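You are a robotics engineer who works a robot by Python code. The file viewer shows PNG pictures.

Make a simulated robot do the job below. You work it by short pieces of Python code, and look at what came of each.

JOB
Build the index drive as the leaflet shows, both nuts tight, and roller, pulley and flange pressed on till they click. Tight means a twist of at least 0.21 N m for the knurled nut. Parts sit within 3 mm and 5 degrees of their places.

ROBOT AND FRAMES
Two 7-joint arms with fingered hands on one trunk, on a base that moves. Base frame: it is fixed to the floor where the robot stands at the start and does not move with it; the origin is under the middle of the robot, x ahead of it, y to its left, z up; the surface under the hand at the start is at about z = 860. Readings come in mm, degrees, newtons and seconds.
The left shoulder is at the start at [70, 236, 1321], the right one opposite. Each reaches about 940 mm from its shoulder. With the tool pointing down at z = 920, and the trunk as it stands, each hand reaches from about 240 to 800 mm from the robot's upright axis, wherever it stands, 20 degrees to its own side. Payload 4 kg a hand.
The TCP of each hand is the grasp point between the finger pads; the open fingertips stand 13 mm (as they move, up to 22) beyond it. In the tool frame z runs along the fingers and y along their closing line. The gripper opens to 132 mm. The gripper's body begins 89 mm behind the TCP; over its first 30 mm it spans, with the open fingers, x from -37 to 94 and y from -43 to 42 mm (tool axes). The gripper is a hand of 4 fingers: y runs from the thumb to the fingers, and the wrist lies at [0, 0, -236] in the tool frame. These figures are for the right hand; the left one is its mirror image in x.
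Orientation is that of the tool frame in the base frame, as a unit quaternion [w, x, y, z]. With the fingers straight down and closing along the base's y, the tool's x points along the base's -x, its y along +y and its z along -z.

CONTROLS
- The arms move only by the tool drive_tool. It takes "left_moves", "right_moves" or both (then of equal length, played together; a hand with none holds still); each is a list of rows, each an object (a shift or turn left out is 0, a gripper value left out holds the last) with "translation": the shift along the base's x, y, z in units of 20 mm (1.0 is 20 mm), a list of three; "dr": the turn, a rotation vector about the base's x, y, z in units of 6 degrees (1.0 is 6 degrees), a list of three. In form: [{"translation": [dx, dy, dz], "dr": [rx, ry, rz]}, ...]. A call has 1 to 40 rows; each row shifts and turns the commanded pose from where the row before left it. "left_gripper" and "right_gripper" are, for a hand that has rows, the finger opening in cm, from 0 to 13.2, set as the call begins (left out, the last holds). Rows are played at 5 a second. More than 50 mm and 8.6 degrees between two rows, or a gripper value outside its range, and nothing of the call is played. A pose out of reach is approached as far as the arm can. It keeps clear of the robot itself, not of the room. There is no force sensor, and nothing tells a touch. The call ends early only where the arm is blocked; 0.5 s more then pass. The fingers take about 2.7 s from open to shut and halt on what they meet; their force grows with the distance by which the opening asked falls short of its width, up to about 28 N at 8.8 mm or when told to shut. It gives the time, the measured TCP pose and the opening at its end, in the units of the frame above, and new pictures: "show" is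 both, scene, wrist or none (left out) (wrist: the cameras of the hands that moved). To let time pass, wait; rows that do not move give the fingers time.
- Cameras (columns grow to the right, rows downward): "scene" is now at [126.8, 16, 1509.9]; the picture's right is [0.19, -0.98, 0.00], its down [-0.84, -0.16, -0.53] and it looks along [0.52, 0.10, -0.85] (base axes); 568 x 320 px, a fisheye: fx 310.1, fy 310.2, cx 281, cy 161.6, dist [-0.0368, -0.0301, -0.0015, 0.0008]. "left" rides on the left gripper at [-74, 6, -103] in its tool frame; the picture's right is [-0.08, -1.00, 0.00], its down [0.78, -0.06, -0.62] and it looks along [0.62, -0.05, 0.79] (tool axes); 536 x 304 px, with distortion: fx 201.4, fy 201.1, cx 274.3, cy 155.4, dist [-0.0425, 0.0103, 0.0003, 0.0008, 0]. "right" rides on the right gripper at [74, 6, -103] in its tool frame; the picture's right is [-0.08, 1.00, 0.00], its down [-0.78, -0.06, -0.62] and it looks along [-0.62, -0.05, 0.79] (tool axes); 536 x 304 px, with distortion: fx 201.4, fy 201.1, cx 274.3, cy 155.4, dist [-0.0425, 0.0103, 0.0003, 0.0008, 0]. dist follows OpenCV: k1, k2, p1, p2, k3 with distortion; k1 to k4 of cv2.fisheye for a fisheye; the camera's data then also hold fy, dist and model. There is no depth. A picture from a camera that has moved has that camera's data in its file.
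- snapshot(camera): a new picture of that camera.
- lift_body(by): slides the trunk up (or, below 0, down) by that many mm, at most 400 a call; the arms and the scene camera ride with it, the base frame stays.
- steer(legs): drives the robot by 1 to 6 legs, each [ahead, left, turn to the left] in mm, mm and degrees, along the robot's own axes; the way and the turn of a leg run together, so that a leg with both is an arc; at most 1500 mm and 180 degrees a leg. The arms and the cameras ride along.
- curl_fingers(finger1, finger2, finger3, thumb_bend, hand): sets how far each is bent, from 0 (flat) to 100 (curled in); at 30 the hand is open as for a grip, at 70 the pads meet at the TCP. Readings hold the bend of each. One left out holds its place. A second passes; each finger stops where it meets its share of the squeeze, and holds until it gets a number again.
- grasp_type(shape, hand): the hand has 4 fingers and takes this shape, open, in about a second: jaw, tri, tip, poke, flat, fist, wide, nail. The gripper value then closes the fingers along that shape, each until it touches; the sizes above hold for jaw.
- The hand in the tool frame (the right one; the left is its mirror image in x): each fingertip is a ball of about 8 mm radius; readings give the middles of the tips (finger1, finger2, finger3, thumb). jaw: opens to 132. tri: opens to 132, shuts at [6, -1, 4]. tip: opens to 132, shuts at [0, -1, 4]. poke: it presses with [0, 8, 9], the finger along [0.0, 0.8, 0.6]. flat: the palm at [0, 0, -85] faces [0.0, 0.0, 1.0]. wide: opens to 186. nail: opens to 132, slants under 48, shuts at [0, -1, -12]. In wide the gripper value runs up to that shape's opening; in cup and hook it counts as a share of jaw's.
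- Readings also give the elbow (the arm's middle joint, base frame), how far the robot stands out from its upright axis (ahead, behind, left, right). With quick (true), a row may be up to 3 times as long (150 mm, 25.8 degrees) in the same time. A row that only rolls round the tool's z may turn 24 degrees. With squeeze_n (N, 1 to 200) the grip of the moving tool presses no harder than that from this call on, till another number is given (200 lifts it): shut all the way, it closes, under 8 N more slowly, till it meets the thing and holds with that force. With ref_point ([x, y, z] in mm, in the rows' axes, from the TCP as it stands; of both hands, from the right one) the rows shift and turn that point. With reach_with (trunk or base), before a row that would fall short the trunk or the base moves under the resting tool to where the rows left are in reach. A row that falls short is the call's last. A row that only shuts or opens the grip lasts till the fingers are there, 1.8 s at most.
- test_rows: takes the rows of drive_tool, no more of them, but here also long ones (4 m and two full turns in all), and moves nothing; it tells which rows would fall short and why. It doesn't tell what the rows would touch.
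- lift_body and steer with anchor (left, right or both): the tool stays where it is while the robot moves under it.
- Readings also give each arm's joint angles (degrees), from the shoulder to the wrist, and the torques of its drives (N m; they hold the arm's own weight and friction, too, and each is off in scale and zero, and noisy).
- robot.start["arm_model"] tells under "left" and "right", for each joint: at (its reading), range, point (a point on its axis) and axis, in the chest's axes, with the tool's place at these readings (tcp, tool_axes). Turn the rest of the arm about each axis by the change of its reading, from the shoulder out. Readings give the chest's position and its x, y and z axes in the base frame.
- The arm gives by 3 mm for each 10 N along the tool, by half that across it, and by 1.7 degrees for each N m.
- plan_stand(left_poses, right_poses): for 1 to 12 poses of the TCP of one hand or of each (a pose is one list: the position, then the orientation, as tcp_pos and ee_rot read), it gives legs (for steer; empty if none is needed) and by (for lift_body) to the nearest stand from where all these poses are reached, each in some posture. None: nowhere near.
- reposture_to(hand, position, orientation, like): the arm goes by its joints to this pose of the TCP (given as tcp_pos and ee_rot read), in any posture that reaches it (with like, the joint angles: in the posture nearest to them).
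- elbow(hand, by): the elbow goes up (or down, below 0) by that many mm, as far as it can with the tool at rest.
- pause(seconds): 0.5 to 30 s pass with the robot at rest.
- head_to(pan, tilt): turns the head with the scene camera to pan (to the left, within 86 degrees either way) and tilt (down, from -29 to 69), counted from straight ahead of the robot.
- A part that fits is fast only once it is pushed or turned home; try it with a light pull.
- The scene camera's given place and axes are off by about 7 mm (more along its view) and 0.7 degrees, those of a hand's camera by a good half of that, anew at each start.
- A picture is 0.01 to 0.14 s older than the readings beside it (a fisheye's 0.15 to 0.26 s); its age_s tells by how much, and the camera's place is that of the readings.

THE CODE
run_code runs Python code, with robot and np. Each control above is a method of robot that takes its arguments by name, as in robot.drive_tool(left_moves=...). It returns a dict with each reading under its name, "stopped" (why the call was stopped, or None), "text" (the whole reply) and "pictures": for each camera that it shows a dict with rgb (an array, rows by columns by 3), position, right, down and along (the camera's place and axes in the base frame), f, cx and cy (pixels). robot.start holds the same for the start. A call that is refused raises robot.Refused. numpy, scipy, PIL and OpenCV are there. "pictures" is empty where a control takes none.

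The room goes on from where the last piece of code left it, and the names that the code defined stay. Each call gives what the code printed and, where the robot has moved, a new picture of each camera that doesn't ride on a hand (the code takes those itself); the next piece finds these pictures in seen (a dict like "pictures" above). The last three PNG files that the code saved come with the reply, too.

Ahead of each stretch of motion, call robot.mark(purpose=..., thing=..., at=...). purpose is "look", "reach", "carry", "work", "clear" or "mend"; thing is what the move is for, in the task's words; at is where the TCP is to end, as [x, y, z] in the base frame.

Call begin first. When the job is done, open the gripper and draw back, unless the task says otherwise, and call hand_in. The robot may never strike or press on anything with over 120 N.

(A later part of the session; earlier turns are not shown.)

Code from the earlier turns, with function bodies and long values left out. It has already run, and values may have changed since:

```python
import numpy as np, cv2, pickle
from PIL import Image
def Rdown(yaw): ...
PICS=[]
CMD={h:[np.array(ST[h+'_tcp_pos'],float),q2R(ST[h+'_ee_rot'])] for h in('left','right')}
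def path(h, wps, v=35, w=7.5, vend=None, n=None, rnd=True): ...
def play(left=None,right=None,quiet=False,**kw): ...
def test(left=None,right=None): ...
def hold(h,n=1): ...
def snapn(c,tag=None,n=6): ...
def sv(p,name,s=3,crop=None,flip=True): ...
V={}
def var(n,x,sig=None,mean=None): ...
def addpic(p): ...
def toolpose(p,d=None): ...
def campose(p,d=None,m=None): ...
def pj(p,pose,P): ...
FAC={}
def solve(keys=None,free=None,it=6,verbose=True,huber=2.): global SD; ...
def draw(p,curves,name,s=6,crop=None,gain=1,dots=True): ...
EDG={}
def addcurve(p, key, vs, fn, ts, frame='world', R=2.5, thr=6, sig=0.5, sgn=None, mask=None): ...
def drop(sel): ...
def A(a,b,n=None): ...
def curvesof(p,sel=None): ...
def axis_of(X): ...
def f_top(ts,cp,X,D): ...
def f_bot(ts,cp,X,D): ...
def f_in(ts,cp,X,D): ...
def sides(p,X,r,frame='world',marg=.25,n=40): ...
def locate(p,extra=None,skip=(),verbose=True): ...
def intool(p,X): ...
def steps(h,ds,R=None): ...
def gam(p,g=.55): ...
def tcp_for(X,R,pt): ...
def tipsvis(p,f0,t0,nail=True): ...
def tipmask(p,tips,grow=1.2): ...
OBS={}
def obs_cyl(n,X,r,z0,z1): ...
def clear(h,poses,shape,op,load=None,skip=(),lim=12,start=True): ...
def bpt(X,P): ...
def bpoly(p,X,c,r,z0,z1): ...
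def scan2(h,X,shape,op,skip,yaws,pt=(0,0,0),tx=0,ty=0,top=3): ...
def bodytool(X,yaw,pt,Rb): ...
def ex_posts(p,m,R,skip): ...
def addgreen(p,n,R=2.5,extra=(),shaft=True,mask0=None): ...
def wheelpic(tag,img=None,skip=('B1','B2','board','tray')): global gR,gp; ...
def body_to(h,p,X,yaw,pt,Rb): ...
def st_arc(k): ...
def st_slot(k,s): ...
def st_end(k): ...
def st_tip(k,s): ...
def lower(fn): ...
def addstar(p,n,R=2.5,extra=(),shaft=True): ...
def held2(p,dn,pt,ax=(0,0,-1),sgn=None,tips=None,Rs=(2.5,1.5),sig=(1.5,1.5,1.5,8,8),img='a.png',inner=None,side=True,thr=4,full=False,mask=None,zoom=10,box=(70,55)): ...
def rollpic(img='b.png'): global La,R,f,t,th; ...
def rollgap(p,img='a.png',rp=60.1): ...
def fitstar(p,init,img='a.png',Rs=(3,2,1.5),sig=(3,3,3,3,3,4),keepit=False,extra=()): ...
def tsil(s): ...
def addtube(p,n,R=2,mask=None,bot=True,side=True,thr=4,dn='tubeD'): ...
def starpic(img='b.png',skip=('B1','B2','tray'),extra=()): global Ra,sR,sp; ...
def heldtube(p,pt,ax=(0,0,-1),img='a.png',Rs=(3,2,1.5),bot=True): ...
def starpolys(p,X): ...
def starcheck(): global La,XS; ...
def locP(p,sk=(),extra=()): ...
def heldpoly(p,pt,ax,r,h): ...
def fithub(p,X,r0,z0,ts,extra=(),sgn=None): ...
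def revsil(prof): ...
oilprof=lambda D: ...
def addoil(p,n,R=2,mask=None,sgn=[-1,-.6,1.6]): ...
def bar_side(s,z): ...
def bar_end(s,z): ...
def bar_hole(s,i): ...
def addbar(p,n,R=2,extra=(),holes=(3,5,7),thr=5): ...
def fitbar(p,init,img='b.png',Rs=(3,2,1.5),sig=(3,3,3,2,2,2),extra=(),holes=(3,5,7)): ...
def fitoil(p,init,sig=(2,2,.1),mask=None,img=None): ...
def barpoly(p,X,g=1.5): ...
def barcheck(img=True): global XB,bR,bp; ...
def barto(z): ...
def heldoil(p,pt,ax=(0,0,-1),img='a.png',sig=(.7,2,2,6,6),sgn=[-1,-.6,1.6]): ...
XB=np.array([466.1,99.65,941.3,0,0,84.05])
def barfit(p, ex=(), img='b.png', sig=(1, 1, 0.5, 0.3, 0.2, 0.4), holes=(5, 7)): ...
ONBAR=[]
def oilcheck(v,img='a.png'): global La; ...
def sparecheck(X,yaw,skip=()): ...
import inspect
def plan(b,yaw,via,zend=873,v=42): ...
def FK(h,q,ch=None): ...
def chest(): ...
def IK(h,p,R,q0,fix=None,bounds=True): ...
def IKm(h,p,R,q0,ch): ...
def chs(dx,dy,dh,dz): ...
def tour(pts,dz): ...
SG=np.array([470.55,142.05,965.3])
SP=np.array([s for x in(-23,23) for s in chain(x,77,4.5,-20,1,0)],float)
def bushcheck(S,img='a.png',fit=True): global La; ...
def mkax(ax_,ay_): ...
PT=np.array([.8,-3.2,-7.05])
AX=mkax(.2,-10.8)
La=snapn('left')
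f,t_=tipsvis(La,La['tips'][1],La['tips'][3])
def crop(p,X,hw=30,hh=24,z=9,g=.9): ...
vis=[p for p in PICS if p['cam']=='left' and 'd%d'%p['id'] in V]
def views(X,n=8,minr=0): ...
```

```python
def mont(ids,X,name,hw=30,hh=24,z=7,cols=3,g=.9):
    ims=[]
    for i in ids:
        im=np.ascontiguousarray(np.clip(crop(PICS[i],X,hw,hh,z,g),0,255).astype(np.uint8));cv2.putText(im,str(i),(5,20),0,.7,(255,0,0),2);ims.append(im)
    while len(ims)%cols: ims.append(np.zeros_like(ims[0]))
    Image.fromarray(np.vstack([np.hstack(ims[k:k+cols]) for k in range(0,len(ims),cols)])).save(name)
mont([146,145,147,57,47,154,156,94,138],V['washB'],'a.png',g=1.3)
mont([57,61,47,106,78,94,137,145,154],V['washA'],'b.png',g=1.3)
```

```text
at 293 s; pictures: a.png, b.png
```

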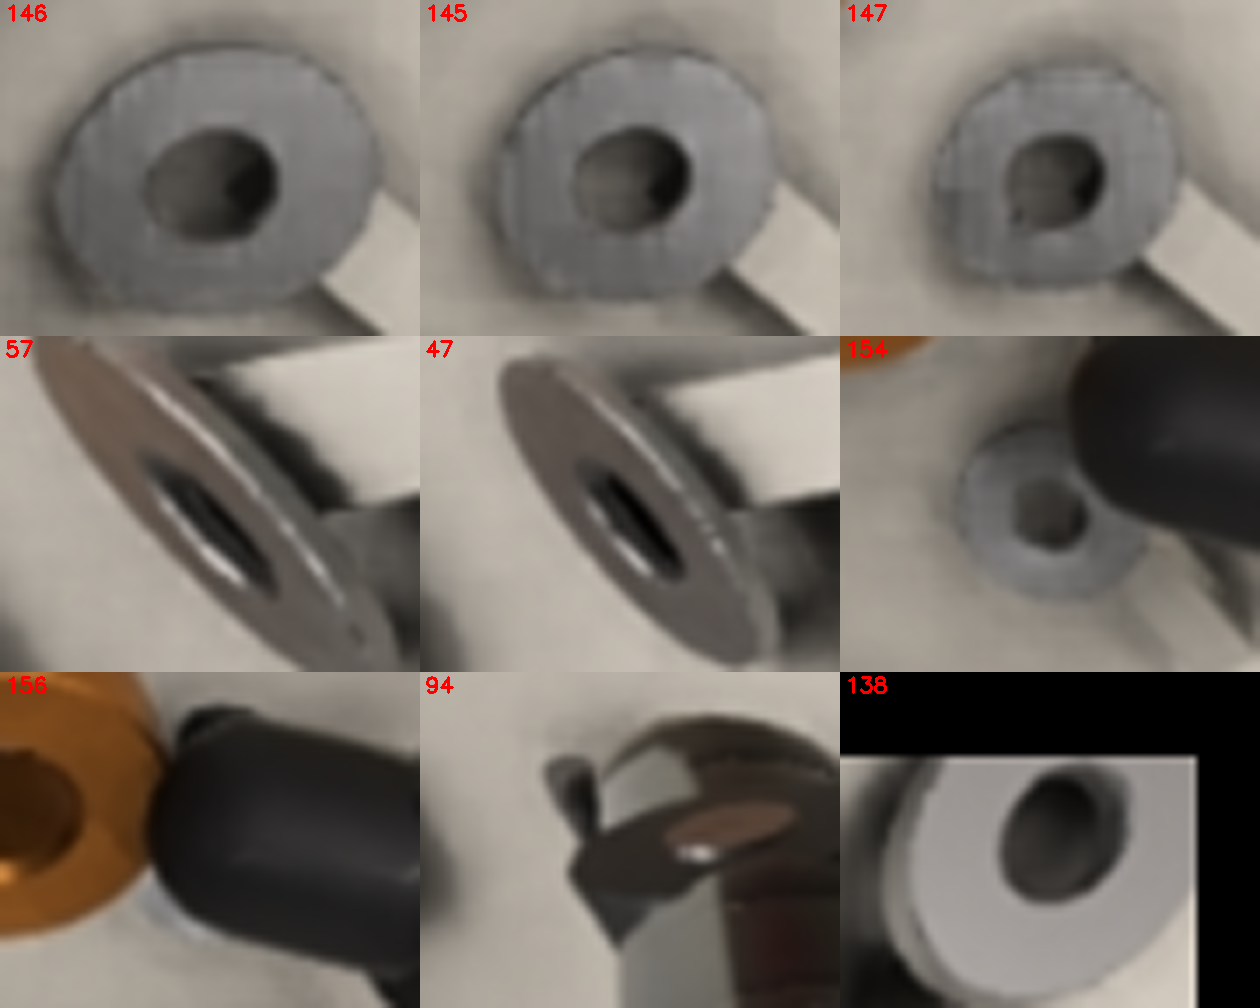

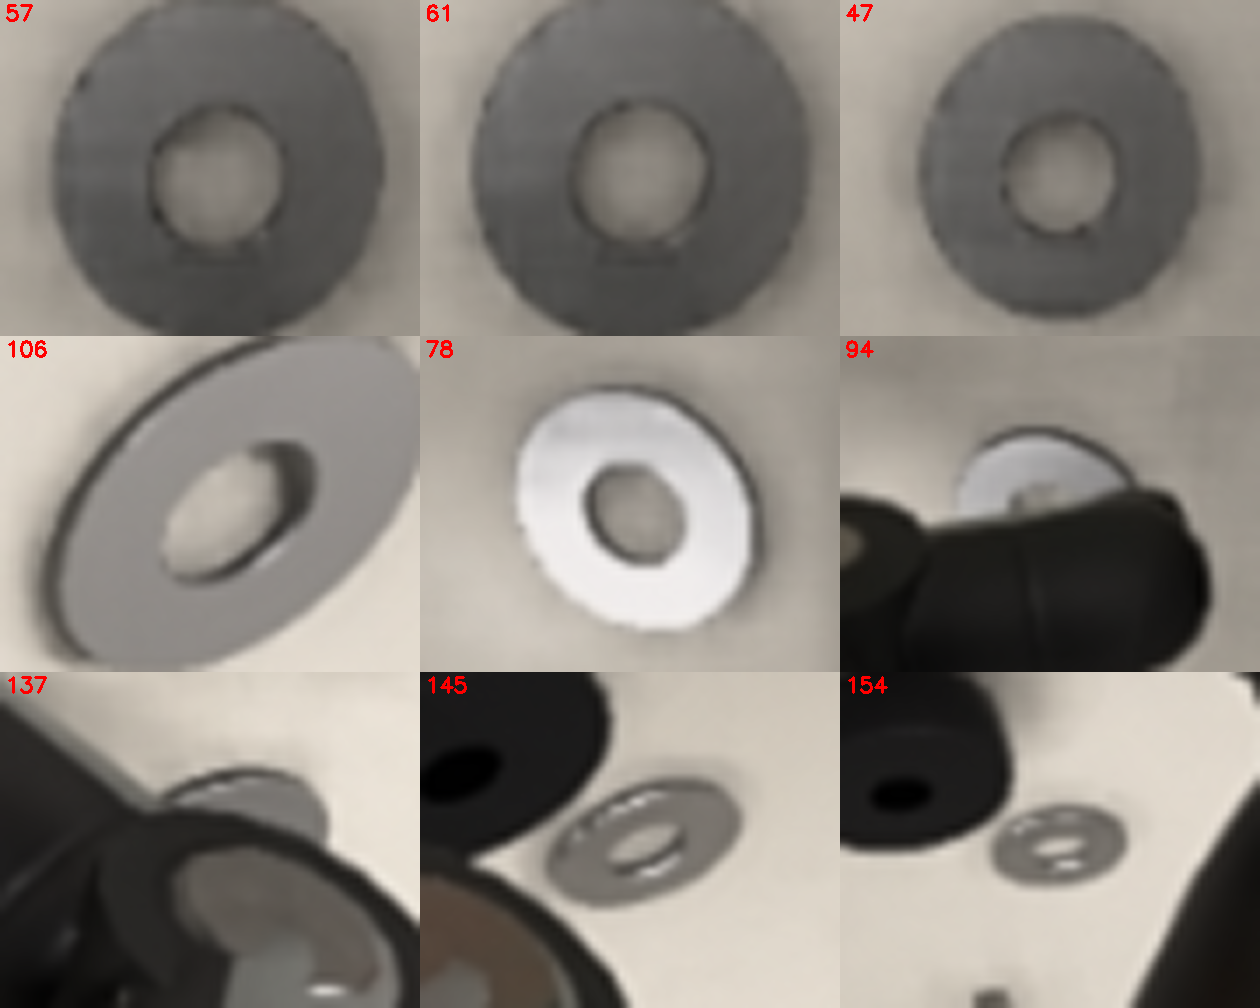

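```python
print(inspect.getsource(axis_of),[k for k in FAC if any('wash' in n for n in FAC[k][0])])
var('wD',[11.8,2.,4.6],[1,1,1]);var('wA',[593.5,544.2,877.1,0,0],[2,2,1,.2,.2]);var('wB',[486.2,577.8,881.,-25,0],[3,3,3,15,15])
def addwash(p,n,R,mask=None,bot=True,sgn=None,thr=3):
    cp=campose(p)[0];X=V[n];a=axis_of(X);v=cp-X[:3];obl=np.degrees(np.arccos(abs(v@a)/np.linalg.norm(v)))
    b,f=sides(p,X,V['wD'][0],marg=.3)
    k=addcurve(p,'c:'+n+':top',[n,'wD'],f_top,b if obl>15 else A(0,360,40),R=R,mask=mask,thr=thr,sgn=1)
    if obl>15: k+=addcurve(p,'c:'+n+':bot',[n,'wD'],f_bot,f,R=R,mask=mask,thr=thr,sgn=1)
    th=A(0,360,20) if obl<15 else sides(p,X,V['wD'][2],marg=.3,n=20)[1]
    k+=addcurve(p,'c:'+n+':in',[n,'wD'],f_in,th,R=min(R,2),mask=mask,thr=thr,sig=.7)
    return k
for R in(4,2.5,1.5):
    for i in(57,61,47,106,105,107,145,154,78): addwash(PICS[i],'wA',R)
    solve([k for k in FAC if 'wA' in FAC[k][0]],free={'wA','wD'})
print(V['wA'],V['wD'],SD)
for R in(5,4,2.5,1.5):
    for i in(146,145,147,57,47): addwash(PICS[i],'wB',R)
    solve([k for k in FAC if 'wB' in FAC[k][0]],free={'wB'})
print(V['wB'],SD)
def montfit(ids,n,name,hw=34,hh=28,z=6,cols=3,g=1.2):
    ims=[]
    for i in ids:
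        p=PICS[i];im=np.ascontiguousarray(np.clip(crop(p,V[n],hw,hh,z,g),0,255).astype(np.uint8));c=pj(p,campose(p),V[n][:3])[0];o=np.array([int(c[0]-hw),int(c[1]-hh)])
        for P,col in(([e for k,e in EDG.items() if k[1]==p['id'] and n in k[2]],(255,0,0)),(curvesof(p,lambda k:n in k),(0,255,0))):
            for q in(np.vstack(P) if len(P) else []): cv2.circle(im,tuple(np.round((q-o+.5)*z-.5).astype(int).tolist()),1,col,-1)
        cv2.putText(im,str(i),(5,20),0,.7,(255,0,0),2);ims.append(im)
    while len(ims)%cols: ims.append(np.zeros_like(ims[0]))
    Image.fromarray(np.vstack([np.hstack(ims[k:k+cols]) for k in range(0,len(ims),cols)])).save(name)
montfit([146,145,147,57,47,138],'wB','a.png');montfit([57,47,106,105,145,78],'wA','b.png')
```

```text
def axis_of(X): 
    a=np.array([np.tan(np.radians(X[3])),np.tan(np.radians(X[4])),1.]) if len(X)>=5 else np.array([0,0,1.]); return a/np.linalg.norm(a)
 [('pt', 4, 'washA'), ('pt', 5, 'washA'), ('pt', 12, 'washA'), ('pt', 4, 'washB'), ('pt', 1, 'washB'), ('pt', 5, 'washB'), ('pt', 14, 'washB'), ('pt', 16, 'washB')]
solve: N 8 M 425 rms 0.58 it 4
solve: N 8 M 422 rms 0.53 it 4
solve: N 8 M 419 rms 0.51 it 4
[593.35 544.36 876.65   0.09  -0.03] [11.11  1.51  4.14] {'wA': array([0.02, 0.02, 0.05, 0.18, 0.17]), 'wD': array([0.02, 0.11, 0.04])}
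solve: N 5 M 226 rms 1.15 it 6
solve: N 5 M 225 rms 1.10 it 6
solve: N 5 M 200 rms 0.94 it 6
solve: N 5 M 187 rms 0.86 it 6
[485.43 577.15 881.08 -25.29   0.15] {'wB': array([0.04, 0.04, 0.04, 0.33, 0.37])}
at 293 s; pictures: a.png, b.png
```

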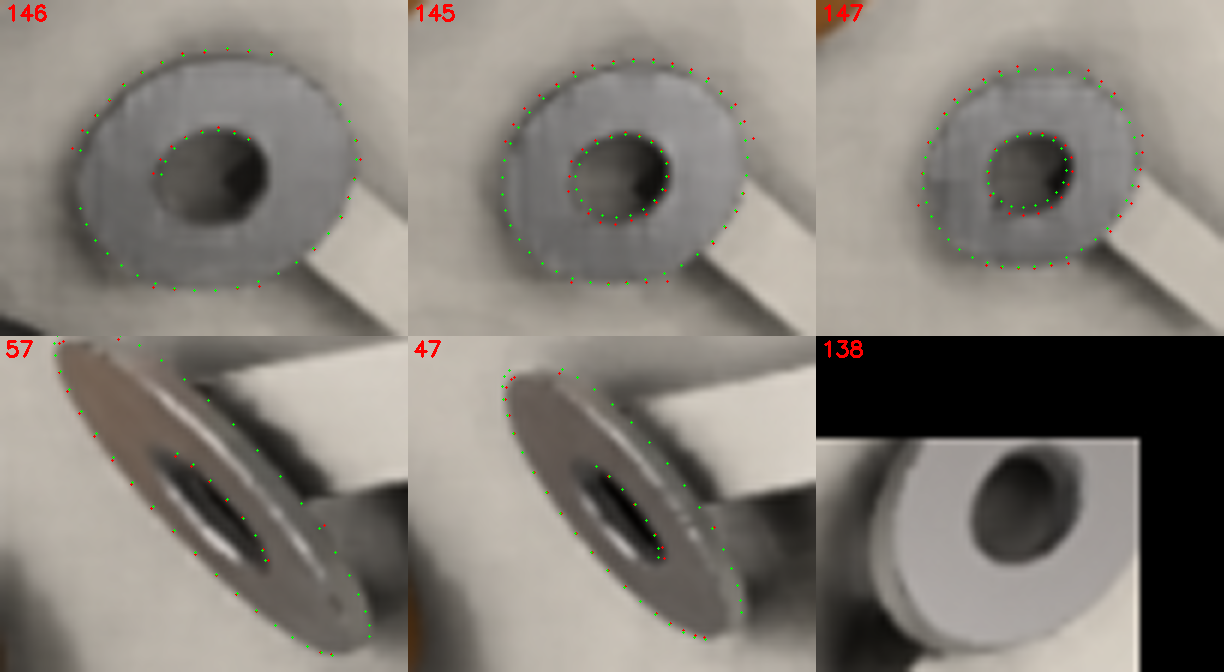

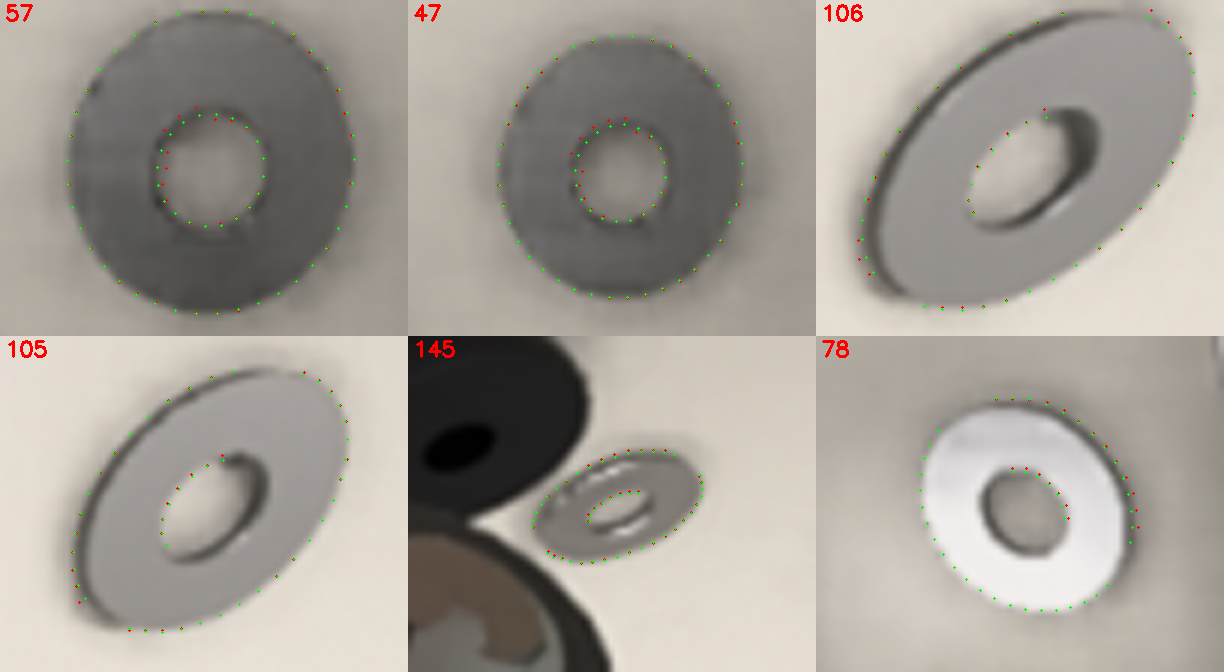

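```python
WA=V['wA'][:3].copy()
scan2('left',[*WA[:2],873.],'nail',32,('tray','table','washA'),range(100,215,10))
for y in(150,160,170,180,190): sparecheck([*WA[:2],873.],y,('washA',))
scan2('left',[*V['sR'][:2],940.],'nail',32,('bar','studR'),range(60,150,15))
for y in(70,84,100,120,135): sparecheck([*V['sR'][:2],940.],y)
print(OBS['rail2'],OBS['rail1'])
```

```text
100 [('-7.7', 'nutA', [0.0, 39.0, -18.0]), ('-2.7', 'pegA', [0.0, -47.0, -21.0]), ('2.1', 'rail1', [23.0, 101.0, -11.0])]
110 [('-10.3', 'pegA', [0.0, -47.0, -21.0]), ('-4.8', 'nutA', [0.0, 45.0, -20.0]), ('1.1', 'rail1', [-23.0, 101.0, -11.0])]
120 [('-9.0', 'pegA', [0.0, -47.0, -21.0]), ('-5.2', 'rail1', [-23.0, 101.0, -11.0]), ('2.6', 'nutA', [0.0, 45.0, -20.0])]
130 [('-1.1', 'pegA', [0.0, -47.0, -21.0]), ('6.7', 'rail1', [-23.0, 92.0, -19.0]), ('10.2', 'nutA', [0.0, 45.0, -20.0])]
140 [('7.0', 'pegA', [0.0, -47.0, -21.0]), ('15.4', 'rail1', [-23.0, 84.0, -27.0]), ('17.4', 'nutA', [0.0, 29.0, -13.0])]
150 [('15.1', 'pegA', [0.0, -47.0, -21.0]), ('22.0', 'nutA', [0.0, 24.0, -11.0]), ('22.4', 'tb2', [23.0, 84.0, -27.0])]
160 [('17.1', 'tb2', [23.0, 84.0, -27.0]), ('22.9', 'pegA', [0.0, -47.0, -21.0]), ('26.1', 'nutA', [0.0, 24.0, -11.0])]
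170 [('13.3', 'tb2', [0.0, 45.0, -20.0]), ('28.5', 'pegA', [0.0, -26.0, -12.0]), ('30.1', 'nutA', [0.0, 24.0, -11.0])]
180 [('11.2', 'tb2', [0.0, 45.0, -20.0]), ('25.6', 'pegB', [23.0, 65.0, -46.0]), ('30.9', 'nutA', [0.0, -26.0, -12.0])]
190 [('12.0', 'tb2', [0.0, 45.0, -20.0]), ('18.1', 'pegB', [0.0, 45.0, -20.0]), ('26.7', 'nutA', [0.0, -26.0, -12.0])]
200 [('10.4', 'pegB', [0.0, 45.0, -20.0]), ('15.7', 'tb2', [0.0, 45.0, -20.0]), ('22.2', 'nutA', [0.0, -26.0, -12.0])]
210 [('3.1', 'pegB', [0.0, 45.0, -20.0]), ('17.7', 'nutA', [0.0, -26.0, -12.0]), ('19.6', 'tb2', [-23.0, 84.0, -27.0])]
relaxed spares 150 [(np.float64(8.6), 'tb2'), (np.float64(19.7), 'rail1'), (np.float64(21.2), 'nutA')]
relaxed spares 160 [(np.float64(0.1), 'tb2'), (np.float64(28.2), 'nutA'), (np.float64(31.9), 'pegB')]
relaxed spares 170 [(np.float64(0.2), 'tb2'), (np.float64(23.7), 'pegB'), (np.float64(35.2), 'nutA')]
relaxed spares 180 [(np.float64(8.8), 'tb2'), (np.float64(15.5), 'pegB'), (np.float64(41.7), 'nutA')]
relaxed spares 190 [(np.float64(3.3), 'tb2'), (np.float64(8.0), 'pegB'), (np.float64(48.0), 'nutA')]
60 [('14.9', 'tubeR', [0.0, 24.0, -11.0]), ('30.4', 'oilR', [0.0, 24.0, -11.0]), ('43.6', 'rdisc', [-23.0, 101.0, -11.0])]
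75 [('14.9', 'tubeR', [0.0, 24.0, -11.0]), ('36.4', 'oilR', [0.0, 24.0, -11.0]), ('49.5', 'rdisc', [0.0, 24.0, -11.0])]
90 [('14.9', 'tubeR', [0.0, 24.0, -11.0]), ('37.5', 'oilR', [0.0, -26.0, -12.0]), ('50.0', 'rdisc', [0.0, -26.0, -12.0])]
105 [('14.9', 'tubeR', [0.0, 24.0, -11.0]), ('31.0', 'oilR', [0.0, -26.0, -12.0]), ('45.3', 'rdisc', [0.0, -26.0, -12.0])]
120 [('14.9', 'tubeR', [0.0, 24.0, -11.0]), ('24.2', 'oilR', [0.0, -31.0, -14.0]), ('41.2', 'rdisc', [0.0, -26.0, -12.0])]
135 [('14.2', 'oilR', [0.0, -47.0, -21.0]), ('14.9', 'tubeR', [0.0, 24.0, -11.0]), ('38.1', 'rdisc', [0.0, -26.0, -12.0])]
relaxed spares 70 [(np.float64(34.2), 'rdisc'), (np.float64(34.8), 'bar'), (np.float64(36.5), 'oilR')]
relaxed spares 84 [(np.float64(40.5), 'bar'), (np.float64(45.9), 'oilR'), (np.float64(46.8), 'pbFR')]
relaxed spares 100 [(np.float64(38.7), 'bar'), (np.float64(48.5), 'pbFR'), (np.float64(48.6), 'studR')]
relaxed spares 120 [(np.float64(39.7), 'bar'), (np.float64(47.1), 'pbFR'), (np.float64(48.6), 'studR')]
relaxed spares 135 [(np.float64(39.3), 'bar'), (np.float64(48.6), 'studR'), (np.float64(51.7), 'plate')]
('b', array([507. , 577.8, 881.2,  -5.9]), array([31.,  8.]), 840) ('b', array([501. , 517.6, 881.2,  -5.9]), array([31.,  8.]), 840)
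at 293 s; pictures: none, as the robot has not moved
```

```python
p0=CMD['left'][0].copy()
R=Rdown(151);tgt=tcp_for([*WA[:2],884.],R,(0,-.5,0));c0=tgt-[2.5,-.7,-1.2]
ps0=steps('left',[3,8,14,18]);CMD['left'][0]=ps0[-1][0].copy()
ps1=path('left',[(p0+[8,50,54],Rdown(92)),([520,330,985],Rdown(120)),([c0[0]-15,c0[1]-45,935],R),([c0[0],c0[1],908],R),(c0,R)],v=42)
CMD['left'][0]=p0
c=clear('left',ps0+ps1,'nail',38,skip=('washA',));print(len(ps1))
if c>2 and test(left=ps0+ps1):
    play(left=ps0,quiet=True)
    robot.mark(purpose='reach',thing='first washer',at=tgt.round(1).tolist())
    play(left=ps1,left_gripper=3.2)
    La=snapn('left','wAhover');t,Rr=locate(La);print('wA in tool',intool(La,WA));print(La['tips'])
    f,t_=tipsvis(La,La['tips'][1],La['tips'][3])
    sv(gam(La,.7),'a.png',2.5);sv(gam(La,.7),'b.png',10,(210,100,330,185))
```

```text
clearance {'gshaft': (np.float64(5.7), 0, [0.0, -29.0, -12.0]), 'bar': (np.float64(7.6), 0, [0.0, 26.0, -11.0]), 'bushL': (np.float64(3.3), 0, [0.0, -29.0, -12.0])}
14
every row is in reach
left t 298.6 meas [593.  543.8 883.4] d [ 2.39 -0.83 -1.8 ] dR [-0.19  0.17 -0.07] yaw 150.9 grip 31.9 q [  90.   64. -122.   84.  -58.    4.   -3.] tq [13.21, -0.61, 10.09, -1.93, -0.16, 0.04, 0.11]
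solve: N 6 M 61 rms 0.63 it 4
tool [593.29 544.43 882.94] fit-cmd [ 2.68 -0.2  -2.26] [-0.22  0.11 -0.05] sd [0.06 0.07 0.11 0.05 0.06 0.08] d [-0.07  0.5  -0.37 -0.04 -0.04  0.03]
wA in tool [0.09 0.   6.29]
[[-22.8 103.4 -13.3]
 [  0.8  24.1 -10.8]
 [ 22.4  96.3  -5.9]
 [  0.2 -26.5 -13.5]]
tips [ 0.78 23.66 -9.33] [  0.18 -26.09 -11.77] z 892.36 894.6 gap 32.75 mid -0.47
at 299 s; pictures: scene, a.png, b.png
```

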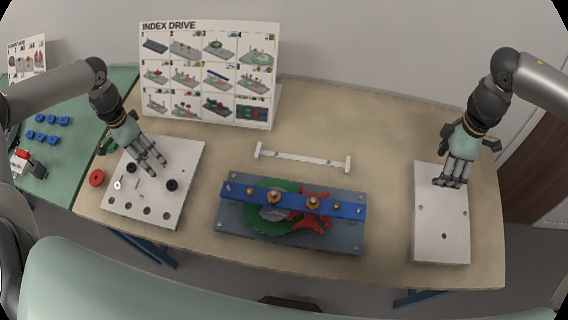

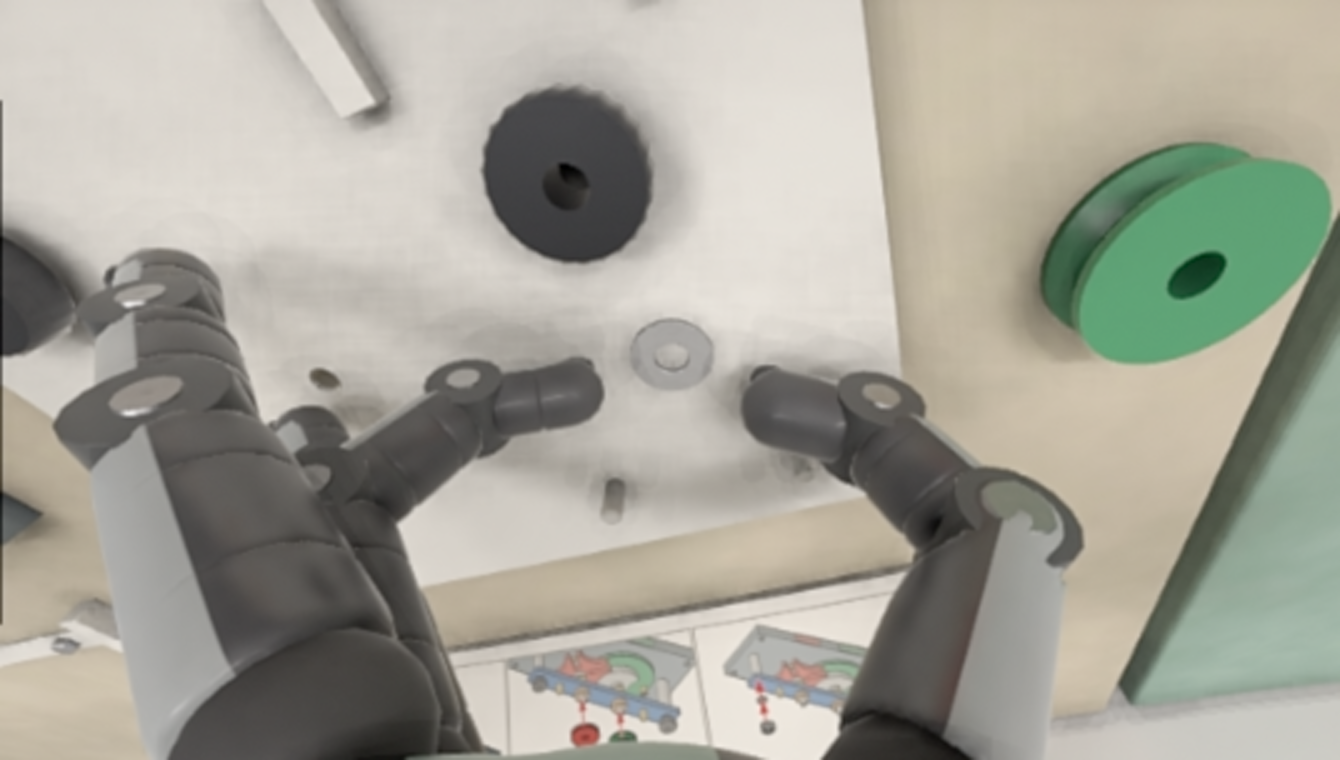

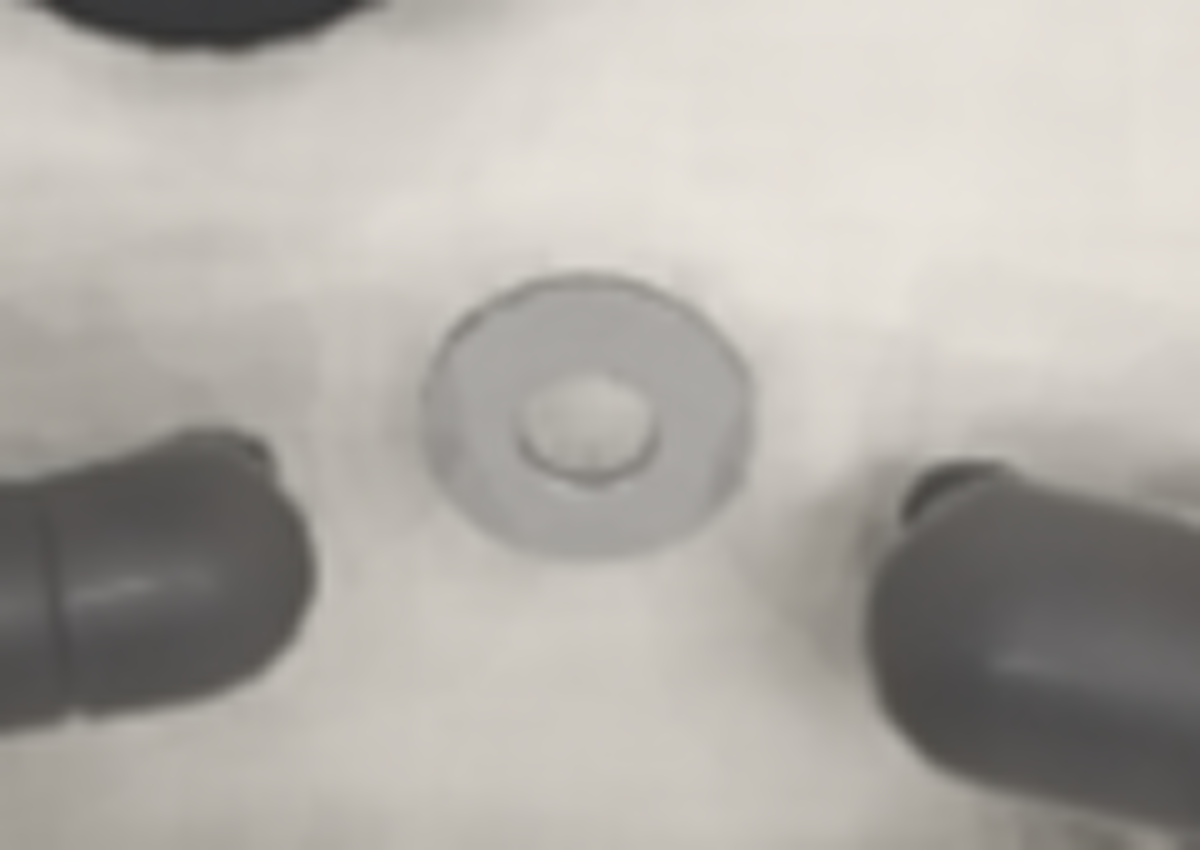

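```python
c=CMD['left'][0].copy();c[2]=873.9
play(left=path('left',[(c+[0,0,4],R),(c,R)],n=3))
La=snapn('left','wAdown');t,Rr=locate(La);print('wA in tool',intool(La,WA));print(La['tips'])
f,t_=tipsvis(La,La['tips'][1],La['tips'][3]);sv(gam(La,.7),'b.png',10,(210,100,330,185));LwAd=La
```

```text
left t 299.7 meas [593.6 542.8 874.1] d [ 2.99 -1.83  0.2 ] dR [-0.28  0.31  0.04] yaw 151.0 grip 31.9 q [  89.   64. -122.   82.  -57.    4.   -3.] tq [12.46, -0.92, 9.14, -1.16, -0.04, 0.04, 0.13]
solve: N 6 M 53 rms 0.67 it 5
tool [593.01 544.48 872.77] fit-cmd [ 2.4  -0.15 -1.13] [-0.29  0.18  0.02] sd [0.08 0.07 0.11 0.05 0.06 0.08] d [ 0.13  1.61 -1.21  0.02 -0.1  -0.  ]
wA in tool [ 0.36 -0.04 -3.88]
[[-22.8 103.4 -13.3]
 [ -0.5  22.9 -11.4]
 [ 22.9 101.7 -10.9]
 [  0.2 -26.5 -13.5]]
tips [ -0.51  23.31 -11.02] [  0.18 -25.91 -11.96] z 883.92 884.58 gap 32.23 mid -0.55
at 300 s; pictures: scene, b.png
```

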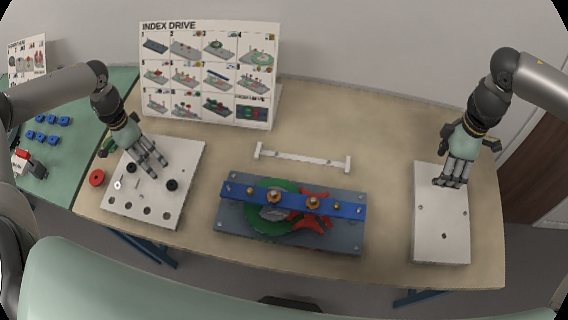

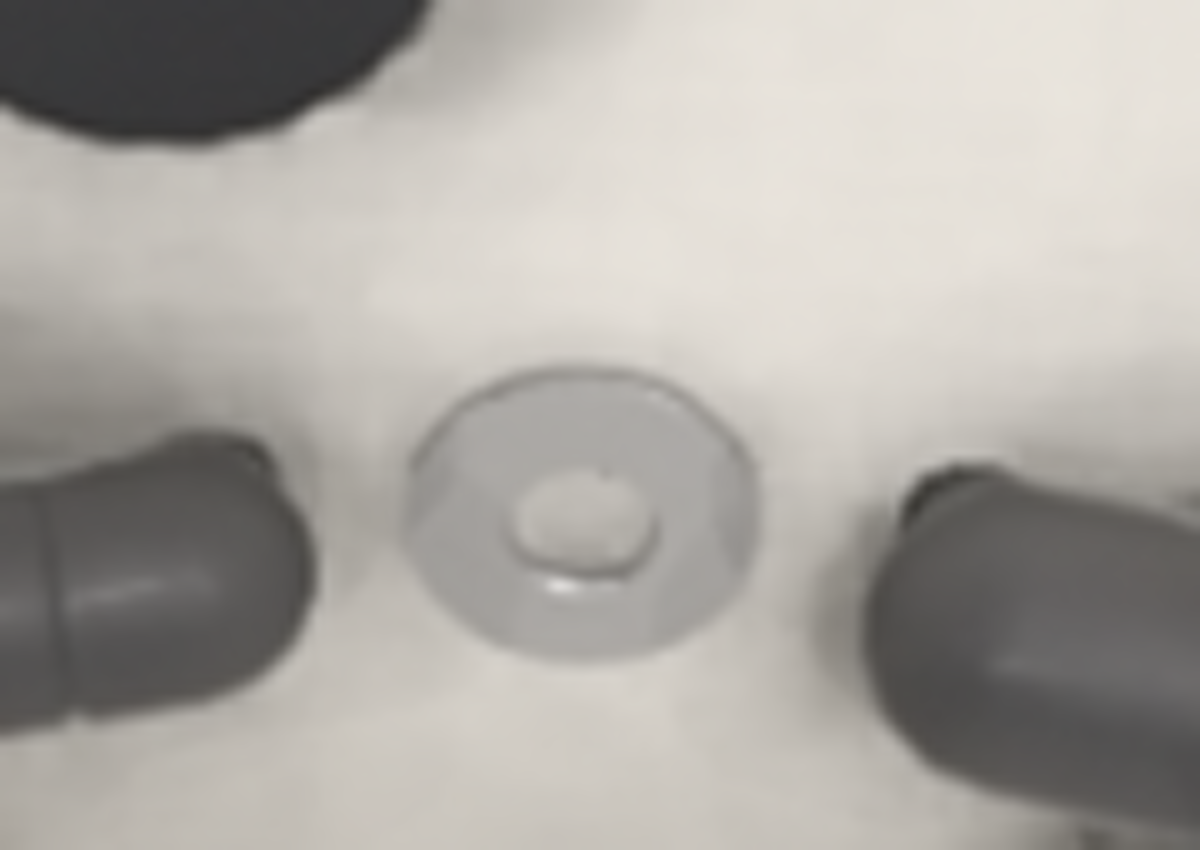

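```python
play(left=steps('left',[-.9]),quiet=True)
play(left=hold('left',7),left_gripper=0,squeeze_n=5)
La=snapn('left','wAgrip');t,Rr=locate(La);print('wA in tool',intool(La,WA));print(La['tips'])
f,t_=tipsvis(La,La['tips'][1],La['tips'][3]);sv(gam(La,.7),'b.png',10,(210,100,330,185))
```

```text
left t 302.1 meas [593.4 541.5 872.1] d [ 2.79 -3.13 -0.9 ] dR [-0.75  0.31 -0.18] yaw 150.8 grip 14.3 q [  89.   64. -122.   82.  -57.    4.   -4.] tq [11.15, 0.94, 8.15, -2.58, 0.02, -0.88, 0.13]
solve: N 6 M 61 rms 0.76 it 5
tool [592.61 542.41 873.24] fit-cmd [ 2.   -2.21  0.24] [-0.75  0.21 -0.14] sd [0.06 0.07 0.1  0.08 0.06 0.08] d [-0.32  0.79  0.24  0.01 -0.05  0.01]
wA in tool [-0.29 -2.02 -3.44]
[[-23.1  96.8  -7.5]
 [ -0.5  12.2 -11. ]
 [ 23.3  96.8  -6.9]
 [ -0.3 -20.  -11.6]]
tips [ -0.5   13.2  -10.93] [ -0.3  -19.88 -11.87] z 884.34 884.85 gap 16.09 mid -2.60
at 302 s; pictures: scene, b.png
```

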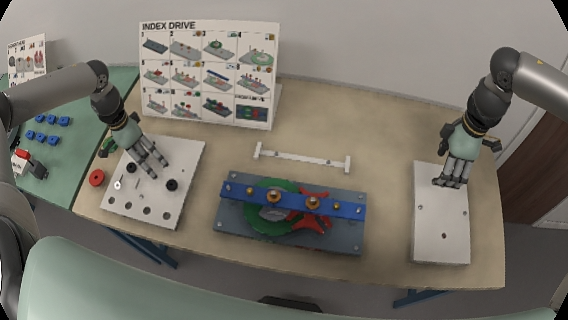

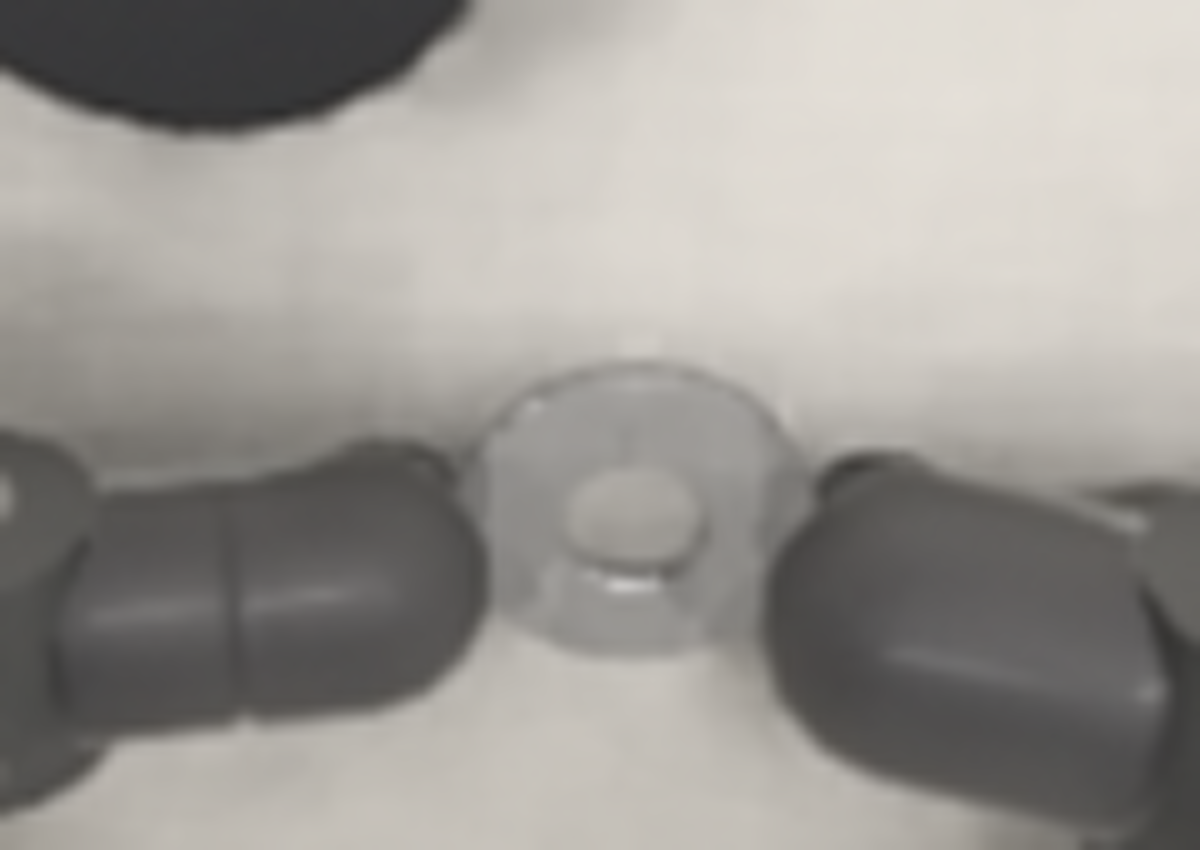

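```python
robot.mark(purpose='carry',thing='first washer',at=[451.4,-44.5,960.])
play(left=steps('left',[2,5,8,8,6]))
La=snapn('left','wAlift');addpic(La);print(La['tips'])
f,t_=tipsvis(La,La['tips'][1],La['tips'][3]);sv(gam(La,.7),'b.png',10,(210,80,330,185))
```

```text
left t 303.6 meas [593.1 544.8 899. ] d [ 2.49  0.17 -3.  ] dR [-0.11  0.03 -0.18] yaw 150.8 grip 14.1 q [  93.   66. -123.   86.  -60.    4.   -3.] tq [13.39, -0.8, 10.21, -1.36, -0.17, 0.01, 0.12]
[[-23.   86.6   1. ]
 [ -0.5  12.2 -11. ]
 [ 22.8  89.3  -1.8]
 [ -0.3 -20.  -11.6]]
tips [ -0.5   13.19 -10.9 ] [ -0.3  -19.87 -11.72] z 910.57 911.35 gap 16.06 mid -2.60
at 304 s; pictures: scene, b.png
```

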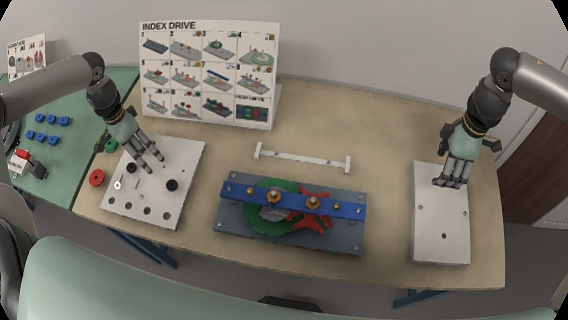

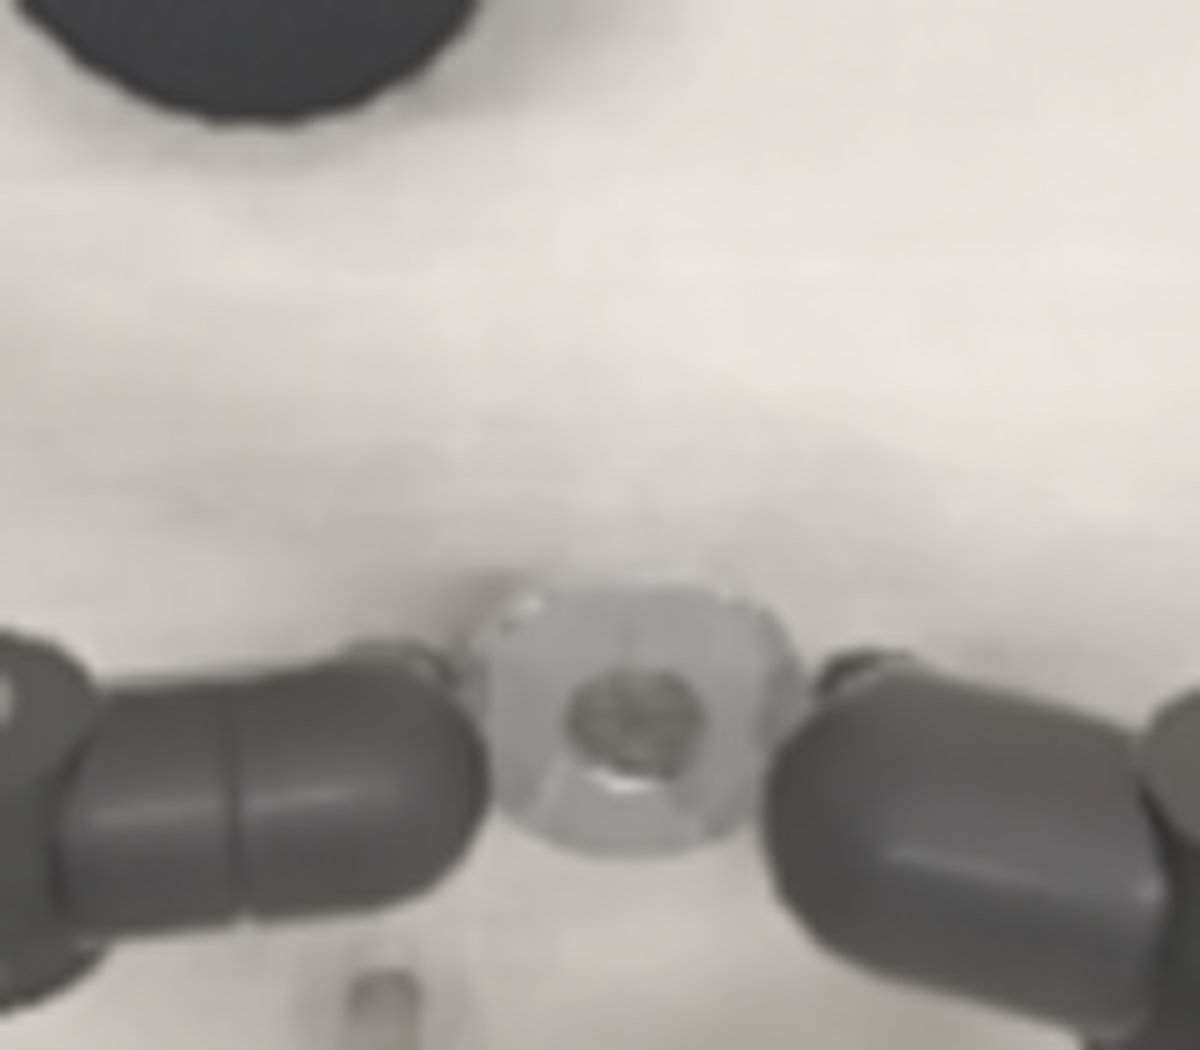

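```python
OBS.pop('washA',None)
def heldwash(p,pt,ax=(0,0,-1),sig=(1.5,1.5,.7,8,8),img='a.png',Rs=(3,2,1.5),sgn=None):
    f,t_=tipsvis(p,p['tips'][1],p['tips'][3])
    t,R=toolpose(p);X=t+R@np.array(pt,float);a=R@np.array(ax,float);n='held%d'%p['id']
    var(n,[*X,np.degrees(np.arctan(a[0]/a[2])),np.degrees(np.arctan(a[1]/a[2]))],sig);m0=tipmask(p,[(f,7.8),(t_,9.3)],grow=.8)
    cc=pj(p,campose(p),X)[0];m=lambda uv:m0(uv)&(abs(uv[:,0]-cc[0])<15)
    for Rr in Rs:
        b,fr=sides(p,V[n],V['wD'][0],marg=.3)
        addcurve(p,'c:'+n+':top',[n,'wD'],f_top,b,R=Rr,mask=m,thr=3,sgn=sgn)
        addcurve(p,'c:'+n+':bot',[n,'wD'],f_bot,fr,R=Rr,mask=m,thr=3,sgn=sgn)
        addcurve(p,'c:'+n+':in',[n,'wD'],f_in,sides(p,V[n],4.2,marg=.1,n=24)[1],R=min(Rr,2),mask=m,thr=3,sig=.6)
        solve([k for k in FAC if n in FAC[k][0]],free={n},verbose=Rr==Rs[-1])
    X=V[n];a=axis_of(X);pt=R.T@(X[:3]-t);at=R.T@a
    print('washer top in tool',pt,'axis tool deg',np.degrees(at[:2]),'| world',X,'sd',SD[n]);c=pj(p,campose(p),X[:3])[0]
    if img: draw(gam(p,.7),[np.vstack([e for k,e in EDG.items() if k[1]==p['id'] and n in k[2]]),np.vstack(curvesof(p,lambda k:n in k))],img,13,(c[0]-45,c[1]-42,c[0]+45,c[1]+30))
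    drop(lambda k:k[0]==p['id'] and n in k[1]);return pt,at
Lg=[p for p in PICS if p.get('tag')=='wAgrip'][0]
pt,ax=heldwash(Lg,(-.3,-2,-3.45),sig=(1.5,1.5,.15,1,1),img=None)
PT=pt.copy();AX=np.array([0,0,-1.]);R=Rdown(84);SL=V['sL'][:3].copy();SRs=V['sR'][:3].copy()
tgt=tcp_for(SL+[0,0,1.6+7],R,PT);c0=tgt-[2.3,-.4,-1.2]
ps=path('left',[([575,500,935],Rdown(143)),([505,310,985],Rdown(96)),([c0[0]+3,c0[1]+12,980],R),(c0+[0,0,8],R),(c0,R)],v=30,w=6)
c=clear('left',ps,'nail',15,load=SP,skip=('tray',));print(len(ps))
if c>2 and test(left=ps):
    robot.mark(purpose='carry',thing='first washer',at=tgt.round(1).tolist())
    play(left=ps)
    La=snapn('left','wAstud');addpic(La);X=barfit(La,[heldpoly(La,PT,AX,12,2)]);print('stud in tool',intool(La,SL))
    heldwash(La,PT)
```

```text
tips [ -0.5   13.2  -10.93] [ -0.3  -19.88 -11.87] z 884.34 884.85 gap 16.09 mid -2.60
solve: N 5 M 33 rms 0.35 it 3
washer top in tool [-0.05 -2.85 -3.48] axis tool deg [-0.32  0.11] | world [593.97 544.97 876.68  -0.13   0.8 ] sd [0.13 0.13 0.15 0.69 0.82]
clearance {'studL': (np.float64(10.2), 15, [0.0, -18.0, -12.0])}
15
every row is in reach
left t 307.7 meas [478.1 245.5 958.4] d [ 1.84  1.12 -2.5 ] dR [-0.24  0.09 -0.16] yaw 83.8 grip 13.7 q [  97.   42. -118.  124.  -67.   -8.  -11.] tq [13.75, -0.63, 9.6, 0.19, -0.07, -0.03, 0.12]
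solve: N 6 M 62 rms 0.36 it 3
tool [478.77 245.77 958.56] fit-cmd [ 2.51  1.39 -2.34] [-0.29  0.14 -0.21] sd [0.22 0.12 0.28 0.05 0.08 0.05] d [-0.11  0.19  0.66 -0.06  0.01 -0.04]
solve: N 6 M 98 rms 0.38 it 3
bar world [465.77  99.61 941.02   0.05   0.08  84.06] sd [0.07 0.23 0.27 0.29 0.1  0.04] | in tool [146.62  -2.93  18.31] axis [0.22 0.07] dir 179.73
stud in tool [ 1.72 -2.84  3.99]
tips [-0.52 13.27 -9.59] [ -0.31 -19.63 -11.31] z 968.18 969.84 gap 15.90 mid -2.43
solve: N 5 M 33 rms 0.23 it 3
washer top in tool [ 0.03 -2.77 -3.4 ] axis tool deg [-0.1  -1.92] | world [481.53 245.46 961.96   2.06   0.18] sd [0.13 0.46 0.63 1.66 1.01]
at 308 s; pictures: scene, b.png, a.png
```

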